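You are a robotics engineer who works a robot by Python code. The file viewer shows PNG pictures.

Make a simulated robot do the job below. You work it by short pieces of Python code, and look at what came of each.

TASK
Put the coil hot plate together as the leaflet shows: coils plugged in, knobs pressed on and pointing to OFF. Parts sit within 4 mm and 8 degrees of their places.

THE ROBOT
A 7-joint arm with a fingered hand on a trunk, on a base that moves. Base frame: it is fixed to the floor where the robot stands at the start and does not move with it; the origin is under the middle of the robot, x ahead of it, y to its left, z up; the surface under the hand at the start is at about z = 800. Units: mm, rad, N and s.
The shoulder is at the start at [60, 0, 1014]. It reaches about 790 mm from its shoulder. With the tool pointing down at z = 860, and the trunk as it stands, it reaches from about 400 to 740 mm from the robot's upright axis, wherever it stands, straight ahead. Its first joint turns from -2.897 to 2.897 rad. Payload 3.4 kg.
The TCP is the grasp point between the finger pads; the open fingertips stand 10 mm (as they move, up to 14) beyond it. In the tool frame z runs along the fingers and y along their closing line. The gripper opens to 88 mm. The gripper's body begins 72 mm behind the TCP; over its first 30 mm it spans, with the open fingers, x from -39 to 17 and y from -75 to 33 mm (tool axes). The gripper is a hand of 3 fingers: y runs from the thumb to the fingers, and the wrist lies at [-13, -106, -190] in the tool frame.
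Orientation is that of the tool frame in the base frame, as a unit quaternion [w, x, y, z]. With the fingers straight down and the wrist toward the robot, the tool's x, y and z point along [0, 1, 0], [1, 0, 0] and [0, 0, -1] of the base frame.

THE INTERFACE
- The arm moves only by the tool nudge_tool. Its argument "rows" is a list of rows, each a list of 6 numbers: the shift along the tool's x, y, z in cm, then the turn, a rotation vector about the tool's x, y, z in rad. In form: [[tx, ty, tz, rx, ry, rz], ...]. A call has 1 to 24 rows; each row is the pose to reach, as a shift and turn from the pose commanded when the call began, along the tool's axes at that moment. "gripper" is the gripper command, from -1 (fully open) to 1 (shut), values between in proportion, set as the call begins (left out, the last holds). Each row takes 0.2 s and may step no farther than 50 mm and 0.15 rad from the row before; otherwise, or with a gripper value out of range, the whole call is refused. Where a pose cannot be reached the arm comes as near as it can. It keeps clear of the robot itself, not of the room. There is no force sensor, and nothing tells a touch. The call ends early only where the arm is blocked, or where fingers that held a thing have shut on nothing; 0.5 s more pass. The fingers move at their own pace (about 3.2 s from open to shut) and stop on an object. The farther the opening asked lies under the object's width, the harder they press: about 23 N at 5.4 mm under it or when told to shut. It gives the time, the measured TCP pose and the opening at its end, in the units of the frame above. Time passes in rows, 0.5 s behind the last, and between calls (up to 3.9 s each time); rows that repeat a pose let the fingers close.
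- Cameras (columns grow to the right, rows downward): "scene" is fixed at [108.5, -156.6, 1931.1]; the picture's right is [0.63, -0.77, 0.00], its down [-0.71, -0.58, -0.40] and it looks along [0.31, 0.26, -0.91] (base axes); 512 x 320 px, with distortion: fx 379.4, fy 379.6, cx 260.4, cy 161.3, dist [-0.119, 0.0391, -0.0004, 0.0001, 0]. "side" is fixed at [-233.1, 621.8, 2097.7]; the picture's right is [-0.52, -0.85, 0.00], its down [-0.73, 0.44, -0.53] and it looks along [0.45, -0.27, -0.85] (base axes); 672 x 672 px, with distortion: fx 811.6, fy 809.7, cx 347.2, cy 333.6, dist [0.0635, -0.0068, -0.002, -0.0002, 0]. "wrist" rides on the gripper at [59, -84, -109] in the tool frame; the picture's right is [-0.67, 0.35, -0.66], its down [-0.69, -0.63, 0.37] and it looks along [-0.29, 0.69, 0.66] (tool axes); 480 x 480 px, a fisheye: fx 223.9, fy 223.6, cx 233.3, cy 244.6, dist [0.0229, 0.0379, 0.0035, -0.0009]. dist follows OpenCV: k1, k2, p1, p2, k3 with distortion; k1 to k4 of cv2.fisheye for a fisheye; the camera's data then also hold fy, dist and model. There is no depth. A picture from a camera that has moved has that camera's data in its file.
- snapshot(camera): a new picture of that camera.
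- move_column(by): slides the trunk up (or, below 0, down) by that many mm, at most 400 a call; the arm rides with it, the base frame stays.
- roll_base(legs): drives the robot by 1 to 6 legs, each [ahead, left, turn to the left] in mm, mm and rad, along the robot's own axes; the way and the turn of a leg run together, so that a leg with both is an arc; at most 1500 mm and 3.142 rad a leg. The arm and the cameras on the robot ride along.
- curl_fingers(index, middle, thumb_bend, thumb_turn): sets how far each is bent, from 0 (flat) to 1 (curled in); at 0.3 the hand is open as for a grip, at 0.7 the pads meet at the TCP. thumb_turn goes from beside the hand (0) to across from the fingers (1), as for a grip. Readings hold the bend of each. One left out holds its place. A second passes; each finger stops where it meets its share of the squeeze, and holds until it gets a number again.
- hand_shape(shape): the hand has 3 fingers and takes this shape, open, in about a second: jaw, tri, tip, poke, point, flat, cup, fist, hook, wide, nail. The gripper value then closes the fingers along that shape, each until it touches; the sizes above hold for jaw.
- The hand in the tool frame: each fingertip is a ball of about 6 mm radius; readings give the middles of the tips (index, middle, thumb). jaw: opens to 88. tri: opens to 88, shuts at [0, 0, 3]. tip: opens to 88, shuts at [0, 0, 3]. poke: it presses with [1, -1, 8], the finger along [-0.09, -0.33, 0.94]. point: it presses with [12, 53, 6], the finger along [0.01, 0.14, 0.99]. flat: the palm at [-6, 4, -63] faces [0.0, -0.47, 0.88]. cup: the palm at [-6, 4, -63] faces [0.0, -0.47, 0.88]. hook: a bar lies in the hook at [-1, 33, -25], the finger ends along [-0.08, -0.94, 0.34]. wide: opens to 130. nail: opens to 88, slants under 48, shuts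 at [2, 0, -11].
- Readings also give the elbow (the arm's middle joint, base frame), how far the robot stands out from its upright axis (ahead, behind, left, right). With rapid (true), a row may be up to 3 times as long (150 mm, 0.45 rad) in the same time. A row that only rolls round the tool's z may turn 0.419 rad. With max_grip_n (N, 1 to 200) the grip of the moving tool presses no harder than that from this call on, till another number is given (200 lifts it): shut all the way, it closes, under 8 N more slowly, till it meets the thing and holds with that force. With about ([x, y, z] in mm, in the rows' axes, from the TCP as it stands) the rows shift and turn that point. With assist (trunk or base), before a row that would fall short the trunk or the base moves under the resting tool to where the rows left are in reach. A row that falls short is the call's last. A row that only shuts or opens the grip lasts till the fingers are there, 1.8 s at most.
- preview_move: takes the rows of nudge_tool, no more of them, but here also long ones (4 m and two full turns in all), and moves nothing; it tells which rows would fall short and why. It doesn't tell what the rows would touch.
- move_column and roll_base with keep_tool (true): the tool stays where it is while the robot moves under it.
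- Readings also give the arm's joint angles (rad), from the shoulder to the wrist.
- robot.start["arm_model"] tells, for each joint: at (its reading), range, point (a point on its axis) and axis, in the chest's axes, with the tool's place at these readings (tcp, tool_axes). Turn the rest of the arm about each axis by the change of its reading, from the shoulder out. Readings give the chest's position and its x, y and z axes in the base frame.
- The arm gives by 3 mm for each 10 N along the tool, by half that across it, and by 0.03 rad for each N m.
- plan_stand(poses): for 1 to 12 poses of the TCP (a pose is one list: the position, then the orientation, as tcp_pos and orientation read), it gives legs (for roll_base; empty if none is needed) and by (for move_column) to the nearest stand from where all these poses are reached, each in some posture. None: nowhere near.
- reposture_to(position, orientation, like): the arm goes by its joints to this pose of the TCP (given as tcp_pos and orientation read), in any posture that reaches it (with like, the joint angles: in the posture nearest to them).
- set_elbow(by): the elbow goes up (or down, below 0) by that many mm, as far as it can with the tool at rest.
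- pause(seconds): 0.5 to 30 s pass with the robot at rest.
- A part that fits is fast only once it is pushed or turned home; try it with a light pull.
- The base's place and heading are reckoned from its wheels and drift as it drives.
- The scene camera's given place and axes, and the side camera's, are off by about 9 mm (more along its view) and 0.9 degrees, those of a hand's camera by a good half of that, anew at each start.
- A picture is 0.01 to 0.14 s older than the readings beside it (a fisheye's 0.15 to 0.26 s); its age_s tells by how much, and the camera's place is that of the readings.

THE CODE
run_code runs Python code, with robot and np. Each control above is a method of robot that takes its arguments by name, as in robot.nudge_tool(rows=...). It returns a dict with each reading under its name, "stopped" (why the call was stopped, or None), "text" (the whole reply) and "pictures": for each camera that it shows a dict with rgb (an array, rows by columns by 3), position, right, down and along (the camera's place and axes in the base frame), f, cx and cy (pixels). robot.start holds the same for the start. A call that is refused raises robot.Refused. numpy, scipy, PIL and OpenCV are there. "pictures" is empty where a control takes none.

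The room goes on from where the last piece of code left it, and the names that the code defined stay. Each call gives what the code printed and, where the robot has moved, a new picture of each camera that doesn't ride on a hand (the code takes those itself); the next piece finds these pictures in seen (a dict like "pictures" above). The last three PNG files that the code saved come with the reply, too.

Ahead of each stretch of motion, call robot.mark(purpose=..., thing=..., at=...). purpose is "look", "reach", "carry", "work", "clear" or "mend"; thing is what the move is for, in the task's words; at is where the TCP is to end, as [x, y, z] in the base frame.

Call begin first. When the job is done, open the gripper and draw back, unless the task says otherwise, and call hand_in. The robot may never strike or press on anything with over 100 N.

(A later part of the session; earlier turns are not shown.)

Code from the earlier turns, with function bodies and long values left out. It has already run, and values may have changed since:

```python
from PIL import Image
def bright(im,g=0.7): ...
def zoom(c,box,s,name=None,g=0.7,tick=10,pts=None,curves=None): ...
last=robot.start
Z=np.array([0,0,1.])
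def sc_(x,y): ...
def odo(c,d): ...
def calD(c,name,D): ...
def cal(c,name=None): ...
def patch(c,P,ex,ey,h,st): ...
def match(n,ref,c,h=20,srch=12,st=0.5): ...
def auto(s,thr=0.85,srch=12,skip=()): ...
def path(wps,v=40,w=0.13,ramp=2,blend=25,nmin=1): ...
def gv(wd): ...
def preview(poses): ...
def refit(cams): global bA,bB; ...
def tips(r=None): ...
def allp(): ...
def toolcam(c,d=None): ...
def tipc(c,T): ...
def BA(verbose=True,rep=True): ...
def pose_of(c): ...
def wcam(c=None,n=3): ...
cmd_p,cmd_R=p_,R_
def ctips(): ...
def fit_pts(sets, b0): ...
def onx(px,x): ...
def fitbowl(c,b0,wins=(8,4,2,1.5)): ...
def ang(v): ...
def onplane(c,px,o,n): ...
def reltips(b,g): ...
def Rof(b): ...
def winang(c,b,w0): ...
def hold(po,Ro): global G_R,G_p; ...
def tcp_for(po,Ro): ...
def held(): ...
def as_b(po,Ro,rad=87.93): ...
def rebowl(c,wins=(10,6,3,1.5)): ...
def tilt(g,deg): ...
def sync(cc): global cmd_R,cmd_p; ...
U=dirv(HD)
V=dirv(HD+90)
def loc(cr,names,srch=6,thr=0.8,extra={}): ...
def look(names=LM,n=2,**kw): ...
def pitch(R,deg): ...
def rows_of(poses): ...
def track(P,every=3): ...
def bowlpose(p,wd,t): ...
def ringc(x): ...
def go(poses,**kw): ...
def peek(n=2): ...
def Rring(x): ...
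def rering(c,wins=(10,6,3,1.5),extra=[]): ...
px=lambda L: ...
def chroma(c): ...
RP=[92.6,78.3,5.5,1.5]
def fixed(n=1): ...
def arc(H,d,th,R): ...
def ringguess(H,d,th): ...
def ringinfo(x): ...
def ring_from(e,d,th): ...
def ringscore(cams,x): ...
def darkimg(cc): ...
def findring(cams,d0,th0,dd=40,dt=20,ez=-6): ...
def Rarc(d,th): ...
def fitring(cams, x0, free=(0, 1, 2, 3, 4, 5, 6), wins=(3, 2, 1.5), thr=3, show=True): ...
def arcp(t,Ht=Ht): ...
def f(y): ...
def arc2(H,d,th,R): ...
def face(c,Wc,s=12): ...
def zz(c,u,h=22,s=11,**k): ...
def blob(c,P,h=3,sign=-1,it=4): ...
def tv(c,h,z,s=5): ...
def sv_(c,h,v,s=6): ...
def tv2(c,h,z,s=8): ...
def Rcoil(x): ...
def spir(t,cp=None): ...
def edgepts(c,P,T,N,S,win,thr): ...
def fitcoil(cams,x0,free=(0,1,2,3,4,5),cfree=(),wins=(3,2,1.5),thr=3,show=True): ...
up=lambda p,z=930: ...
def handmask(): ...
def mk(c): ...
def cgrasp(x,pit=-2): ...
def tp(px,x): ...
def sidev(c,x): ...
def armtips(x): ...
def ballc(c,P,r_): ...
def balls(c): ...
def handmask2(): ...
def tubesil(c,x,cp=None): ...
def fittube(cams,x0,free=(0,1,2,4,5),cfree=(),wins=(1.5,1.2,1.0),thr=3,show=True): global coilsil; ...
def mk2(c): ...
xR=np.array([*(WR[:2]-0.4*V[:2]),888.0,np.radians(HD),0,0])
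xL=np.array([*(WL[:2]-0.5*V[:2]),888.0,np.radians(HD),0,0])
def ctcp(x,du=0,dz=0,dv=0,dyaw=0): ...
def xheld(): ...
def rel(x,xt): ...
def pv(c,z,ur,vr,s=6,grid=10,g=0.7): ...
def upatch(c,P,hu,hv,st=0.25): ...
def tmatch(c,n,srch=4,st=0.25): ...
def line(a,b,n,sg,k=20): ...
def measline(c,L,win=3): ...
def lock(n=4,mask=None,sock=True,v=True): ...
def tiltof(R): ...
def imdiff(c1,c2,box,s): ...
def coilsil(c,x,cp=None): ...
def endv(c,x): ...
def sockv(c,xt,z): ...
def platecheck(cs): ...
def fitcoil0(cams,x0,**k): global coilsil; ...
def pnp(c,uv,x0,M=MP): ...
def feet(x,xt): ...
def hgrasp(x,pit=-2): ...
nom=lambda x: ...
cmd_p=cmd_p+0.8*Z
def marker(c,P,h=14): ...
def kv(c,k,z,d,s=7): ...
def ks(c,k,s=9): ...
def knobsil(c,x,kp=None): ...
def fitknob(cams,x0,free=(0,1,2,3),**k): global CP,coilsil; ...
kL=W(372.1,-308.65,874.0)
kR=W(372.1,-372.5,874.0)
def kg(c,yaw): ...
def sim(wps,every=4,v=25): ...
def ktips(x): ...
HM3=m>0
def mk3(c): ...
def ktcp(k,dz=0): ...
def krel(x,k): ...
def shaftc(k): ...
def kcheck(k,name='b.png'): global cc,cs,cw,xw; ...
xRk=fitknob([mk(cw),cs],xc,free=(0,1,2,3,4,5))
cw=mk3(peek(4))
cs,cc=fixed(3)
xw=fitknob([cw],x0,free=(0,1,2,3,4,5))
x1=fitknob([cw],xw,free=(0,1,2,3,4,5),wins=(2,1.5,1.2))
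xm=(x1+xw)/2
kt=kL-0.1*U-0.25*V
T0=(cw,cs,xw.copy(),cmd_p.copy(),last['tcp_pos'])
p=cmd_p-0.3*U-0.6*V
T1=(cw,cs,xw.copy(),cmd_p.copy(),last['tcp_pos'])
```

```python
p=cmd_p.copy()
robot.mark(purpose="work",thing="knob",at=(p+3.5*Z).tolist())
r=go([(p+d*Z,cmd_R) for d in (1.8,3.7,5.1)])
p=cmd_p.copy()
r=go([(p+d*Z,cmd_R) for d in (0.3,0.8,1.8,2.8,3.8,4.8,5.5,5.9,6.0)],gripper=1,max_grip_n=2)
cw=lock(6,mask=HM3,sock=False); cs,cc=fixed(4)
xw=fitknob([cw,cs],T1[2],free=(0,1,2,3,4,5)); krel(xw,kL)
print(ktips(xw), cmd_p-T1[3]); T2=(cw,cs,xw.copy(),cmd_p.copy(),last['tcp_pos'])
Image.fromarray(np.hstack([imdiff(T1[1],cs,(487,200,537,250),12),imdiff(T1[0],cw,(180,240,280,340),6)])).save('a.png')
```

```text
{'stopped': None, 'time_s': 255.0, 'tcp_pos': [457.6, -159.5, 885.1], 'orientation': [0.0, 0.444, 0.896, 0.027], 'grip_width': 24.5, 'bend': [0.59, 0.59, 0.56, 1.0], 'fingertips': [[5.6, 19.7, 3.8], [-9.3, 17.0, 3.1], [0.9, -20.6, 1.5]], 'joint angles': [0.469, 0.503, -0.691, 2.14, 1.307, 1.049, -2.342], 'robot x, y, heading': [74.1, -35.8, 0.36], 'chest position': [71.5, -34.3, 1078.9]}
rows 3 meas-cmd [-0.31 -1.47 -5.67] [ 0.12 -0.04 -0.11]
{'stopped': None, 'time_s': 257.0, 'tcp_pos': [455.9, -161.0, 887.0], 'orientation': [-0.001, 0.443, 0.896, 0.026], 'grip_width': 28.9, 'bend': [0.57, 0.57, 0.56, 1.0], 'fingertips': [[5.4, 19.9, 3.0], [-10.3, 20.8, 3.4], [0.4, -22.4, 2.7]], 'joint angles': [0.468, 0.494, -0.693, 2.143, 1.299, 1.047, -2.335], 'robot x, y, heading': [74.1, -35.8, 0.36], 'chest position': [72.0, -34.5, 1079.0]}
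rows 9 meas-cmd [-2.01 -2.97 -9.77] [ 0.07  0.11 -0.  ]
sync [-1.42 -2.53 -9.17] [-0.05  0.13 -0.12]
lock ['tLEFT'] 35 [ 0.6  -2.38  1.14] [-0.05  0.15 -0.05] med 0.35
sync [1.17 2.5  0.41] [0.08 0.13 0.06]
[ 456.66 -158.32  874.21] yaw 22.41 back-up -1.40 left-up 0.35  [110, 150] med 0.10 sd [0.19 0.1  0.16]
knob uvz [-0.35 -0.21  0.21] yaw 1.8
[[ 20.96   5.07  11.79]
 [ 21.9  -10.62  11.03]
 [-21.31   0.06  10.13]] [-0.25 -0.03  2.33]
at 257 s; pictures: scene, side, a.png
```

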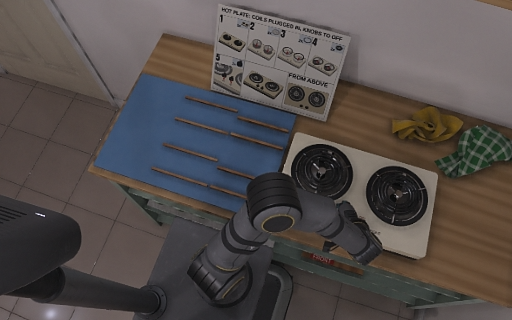

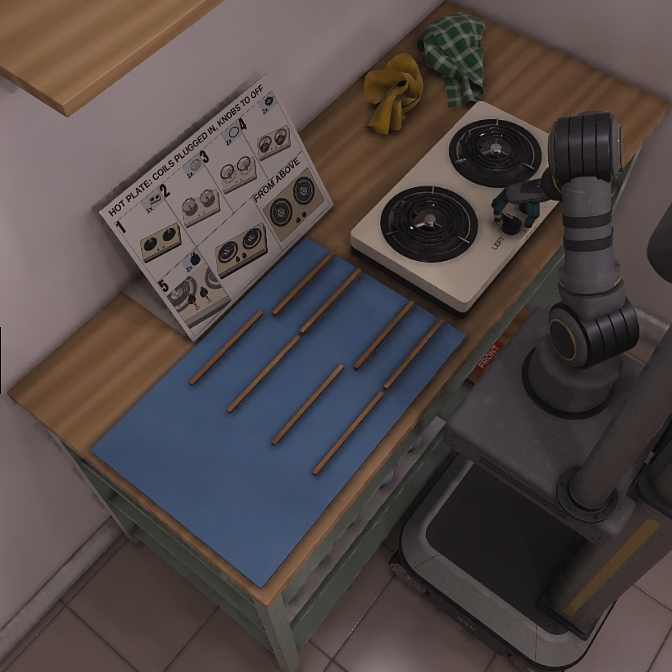

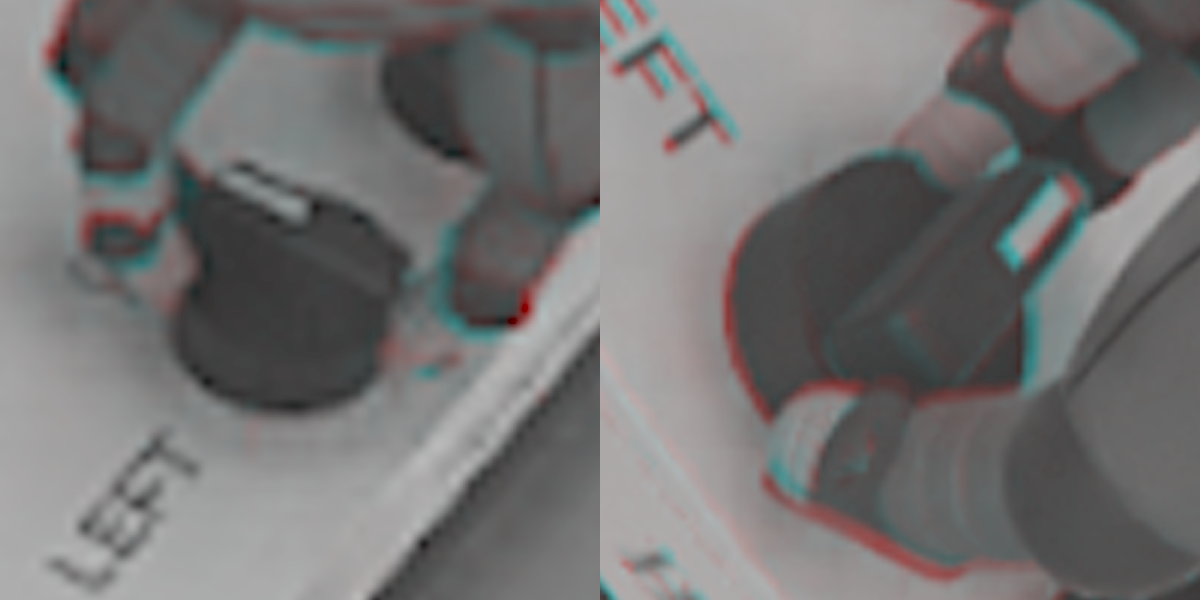

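```python
p=cmd_p.copy()
pe=p+125*Z-45*U
robot.mark(purpose="clear",thing="knob",at=pe.tolist())
P=[(p+d*Z-b*U,cmd_R) for d,b in ((0.0,0),(0.1,0),(0.8,0),(4,0),(12,0),(26,0),(46,4),(70,15),(94,28),(113,38.5),(122,43.4),(125,45))]
preview(P); track(P)
r=go(P,gripper=-1)
cs,cc=fixed(5); cw=peek(5)
Image.fromarray(bright(cw['rgb'],0.8)).resize((960,960)).save('c.png')
zoom(cs,(340,90,600,330),4.5,name='b.png',tick=0)
Image.fromarray(imdiff(T2[1],cs,(487,180,557,250),12)).save('a.png')
```

```text
12 every row is in reach
fingertips at the last pose, as now bent (base frame): [[427.0, -160.0, 1013.0], [436.0, -172.0, 1011.0], [396.0, -189.0, 1012.0]]
1 [ 0.46  0.49 -0.69  2.14  1.3   1.04 -2.33] 0.0
4 [ 0.46  0.48 -0.7   2.14  1.28  1.05 -2.31] 0.0
7 [ 0.4   0.34 -0.77  2.14  1.14  1.06 -2.18] 0.0
10 [ 0.35  0.08 -0.88  2.13  0.86  1.13 -1.97] 0.0
12 [ 0.35  0.04 -0.89  2.13  0.81  1.14 -1.93] 0.0
{'stopped': None, 'time_s': 262.1, 'tcp_pos': [414.3, -177.4, 1016.1], 'orientation': [0.0, 0.444, 0.896, 0.026], 'grip_width': 81.1, 'bend': [0.3, 0.3, 0.35, 0.97], 'fingertips': [[5.1, 50.3, 1.6], [-10.0, 50.2, 4.2], [0.0, -49.9, 1.2]], 'joint angles': [0.384, 0.03, -0.862, 2.119, 0.799, 1.15, -1.925], 'robot x, y, heading': [74.1, -35.8, 0.36], 'chest position': [71.4, -34.7, 1079.1]}
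rows 12 meas-cmd [-1.24 -3.51  3.1 ] [-0.01 -0.24 -0.06]
sync [-1.4  -2.38  3.29] [-0.09 -0.18  0.03]
at 263 s; pictures: scene, side, c.png, b.png, a.png
```

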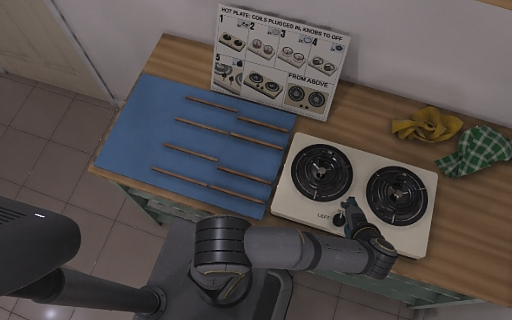

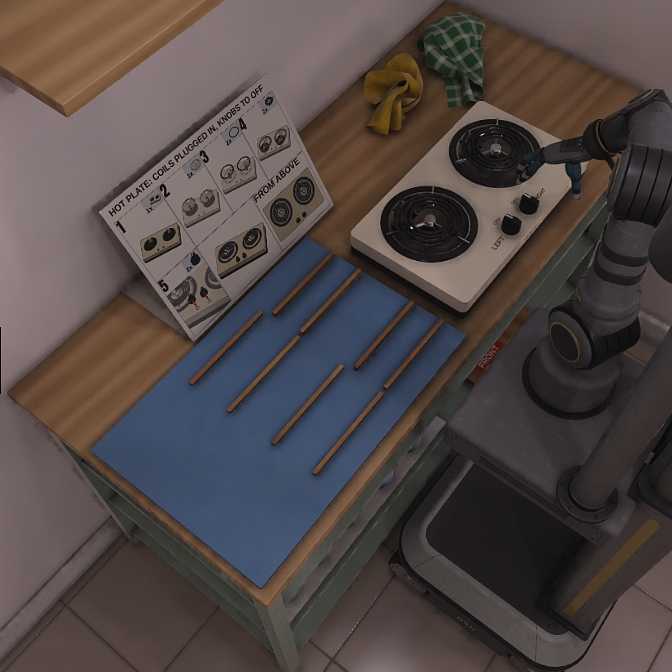

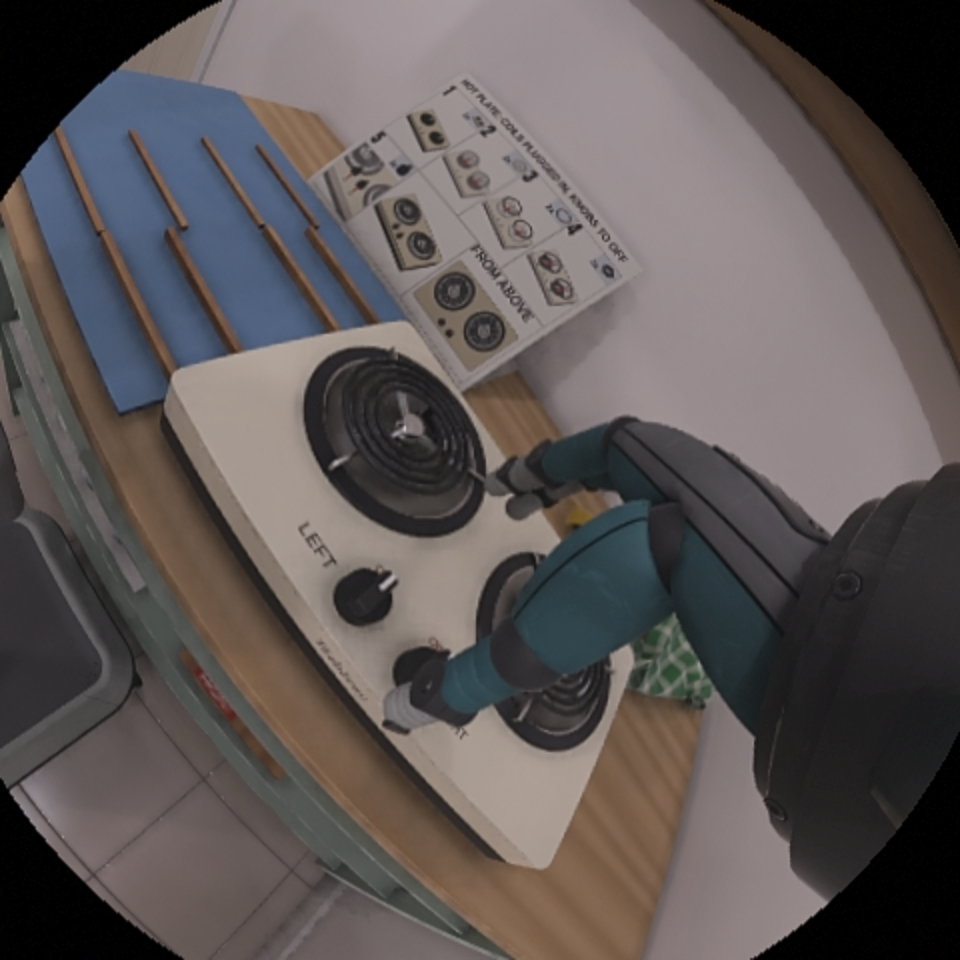

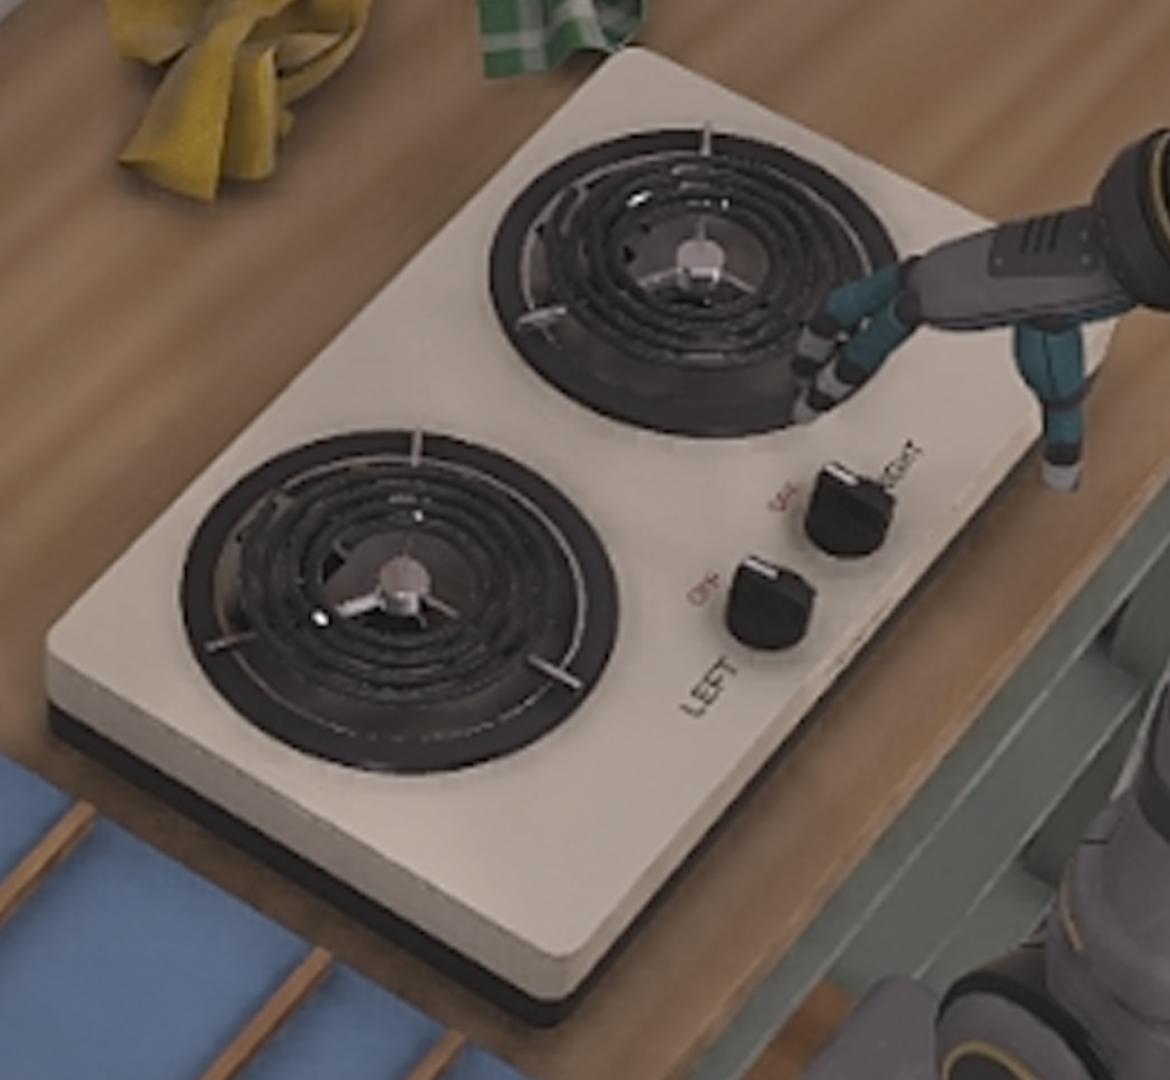

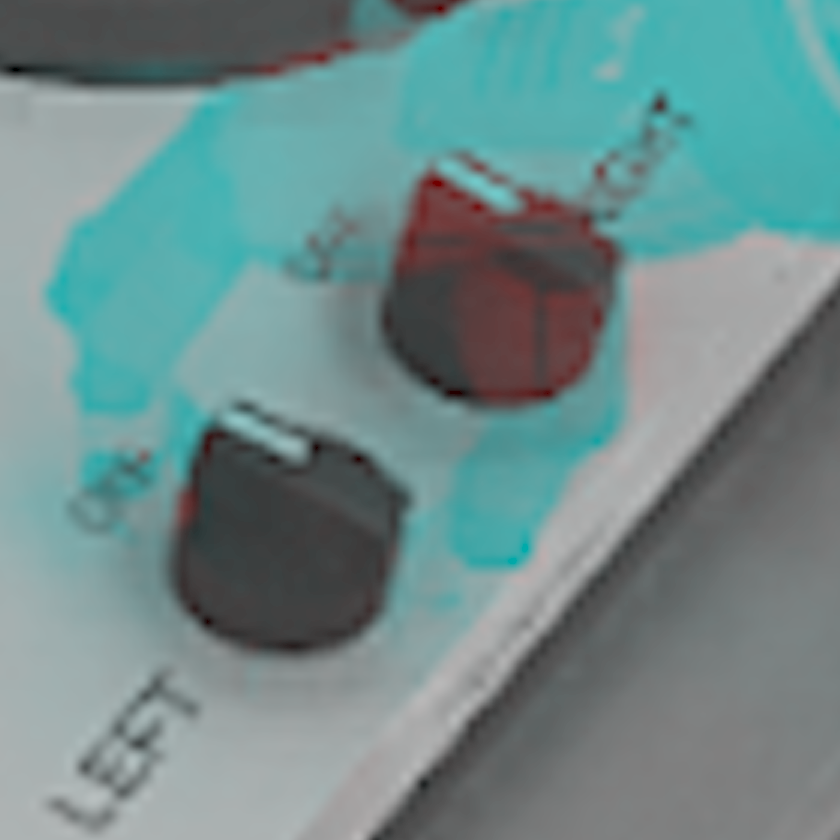

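```python
cs,cc=fixed(6); cw=lock(6,mask=HM3,sock=False)
print('knobs'); x=fitknob([cw,cs],T2[2],free=(0,1,2,3,4,5)); krel(x,kL)
x=fitknob([cs],xRk,free=(0,1,3)); krel(x,kR)
print('coils')
for xt in (xL,xR):
    x=fitcoil0([cs,cc],xt,wins=(2,1.5)); rel(x,xt)
print('rings')
for xy in ((549.1,-33.6),(629.5,-251.5)):
    try: print(fitring([cs,cc],[*xy,876,*RP,0,0],free=(0,1,2,7,8)))
    except Exception as e: print('err',e)
platecheck(cs)
s0=robot.start['pictures']
def d2(a,b): 
    a=bright(a,0.6)[...,1]; b=bright(b,0.6)[...,1]; return np.stack([a,b,b],-1)
Image.fromarray(d2(s0['side']['rgb'],cs['rgb'])).resize((1100,1100)).save('a.png')
zoom(cs,(95,65,345,345),4.2,name='b.png',tick=0)
```

```text
sync [-0.  0. -0.] [-0.  0.  0.]
lock ['tLEFT'] 43 [ 1.18 -1.21  0.34] [-0.02  0.04 -0.05] med 0.17
sync [1.06 0.87 0.98] [ 0.06  0.04 -0.  ]
knobs
[ 456.99 -158.1   874.24] yaw 23.10 back-up 0.76 left-up 0.21  [154, 156] med 0.10 sd [0.17 0.11 0.19]
knob uvz [ 0.05 -0.13  0.24] yaw 2.5
[ 479.09 -217.99  874.27] yaw 20.81 back-up 0.19 left-up -0.19  [153] med 0.10 sd [0.15 0.15 0.03]
knob uvz [-0.34 -0.11  0.27] yaw 0.2
coils
[547.4  -33.21 889.24] yaw 20.75 back-up 0.40 left-up 0.15  [249, 268] med 0.26 sd [0.25 0.16 0.38]
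hub uvz [-0.1   0.53  1.24] pin tip from hole [13.03  0.75  1.7 ] yaw 0.15
[ 629.79 -251.54  887.85] yaw 20.70 back-up -0.10 left-up 0.59  [260, 240] med 0.30 sd [0.38 0.33 0.51]
hub uvz [ 0.28  0.04 -0.15] pin tip from hole [13.25  0.35 -0.28] yaw 0.10
rings
[549.07 -33.63 877.01  92.6   78.3    5.5    1.5 ] [0.46 0.04] 934 med 0.18 bias -0.22 sd [0.14 0.12 0.22]
[549.07 -33.63 877.01  92.6   78.3    5.5    1.5    0.01   0.  ]
[ 629.4  -251.27  877.07   92.6    78.3     5.5     1.5 ] [ 0.28 -0.05] 856 med 0.19 bias -0.21 sd [0.17 0.15 0.25]
[ 629.4  -251.27  877.07   92.6    78.3     5.5     1.5     0.     -0.  ]
plate [] 610.8 611.0 610.8
at 266 s; pictures: a.png, b.png
```

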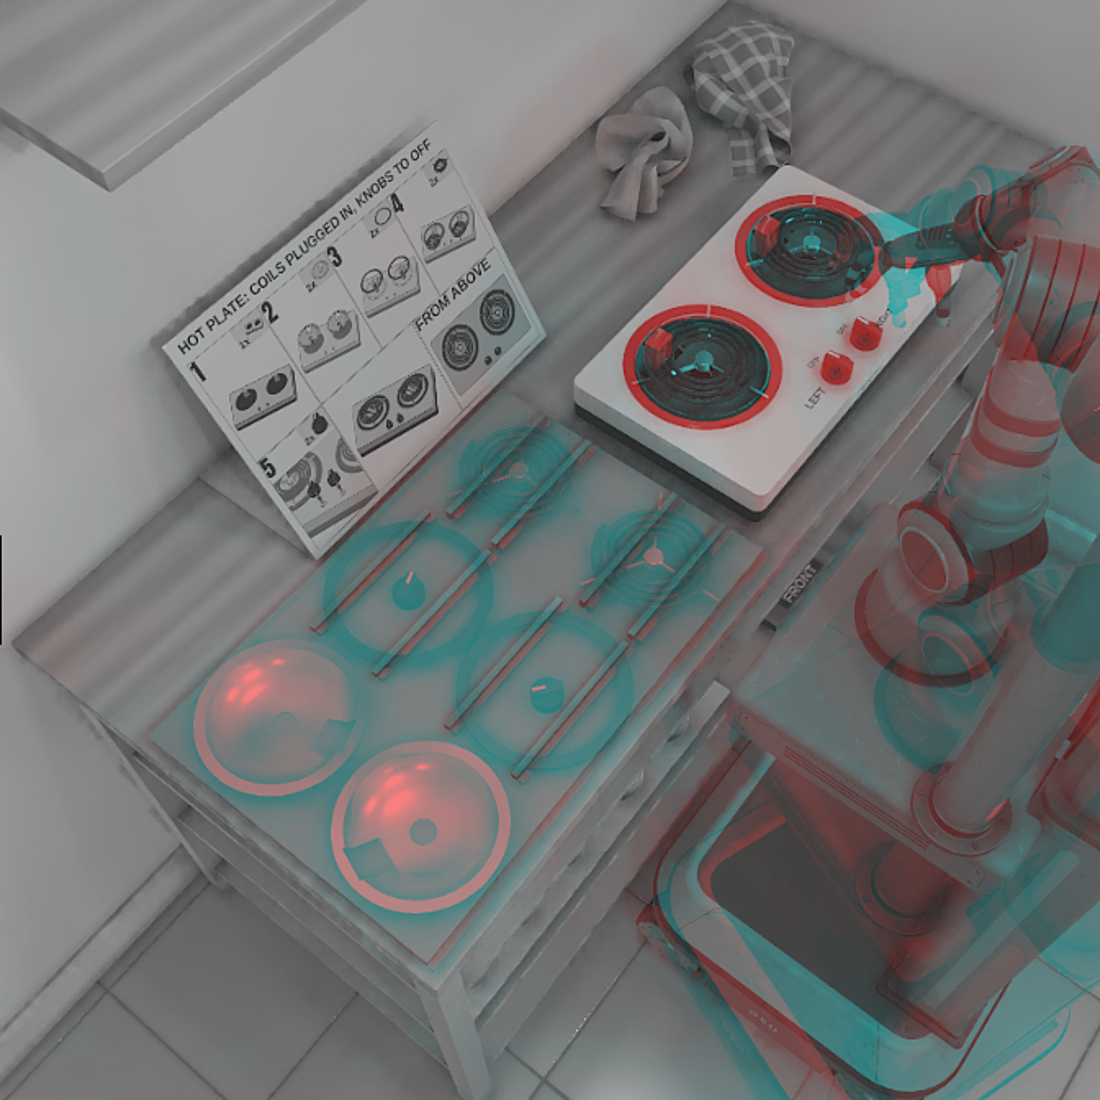

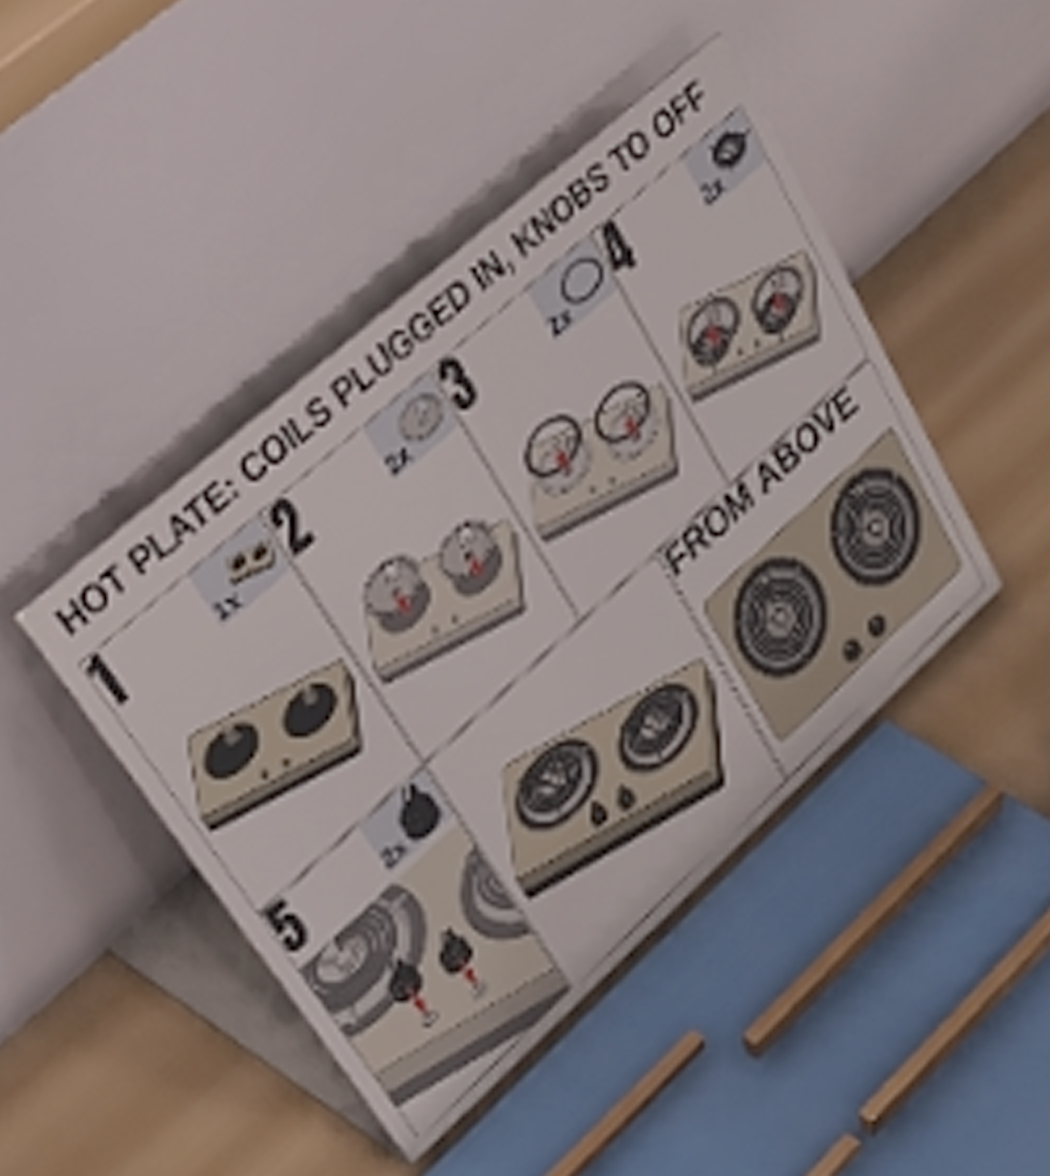

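Request:
hand_in()

```text
Handed in.
```

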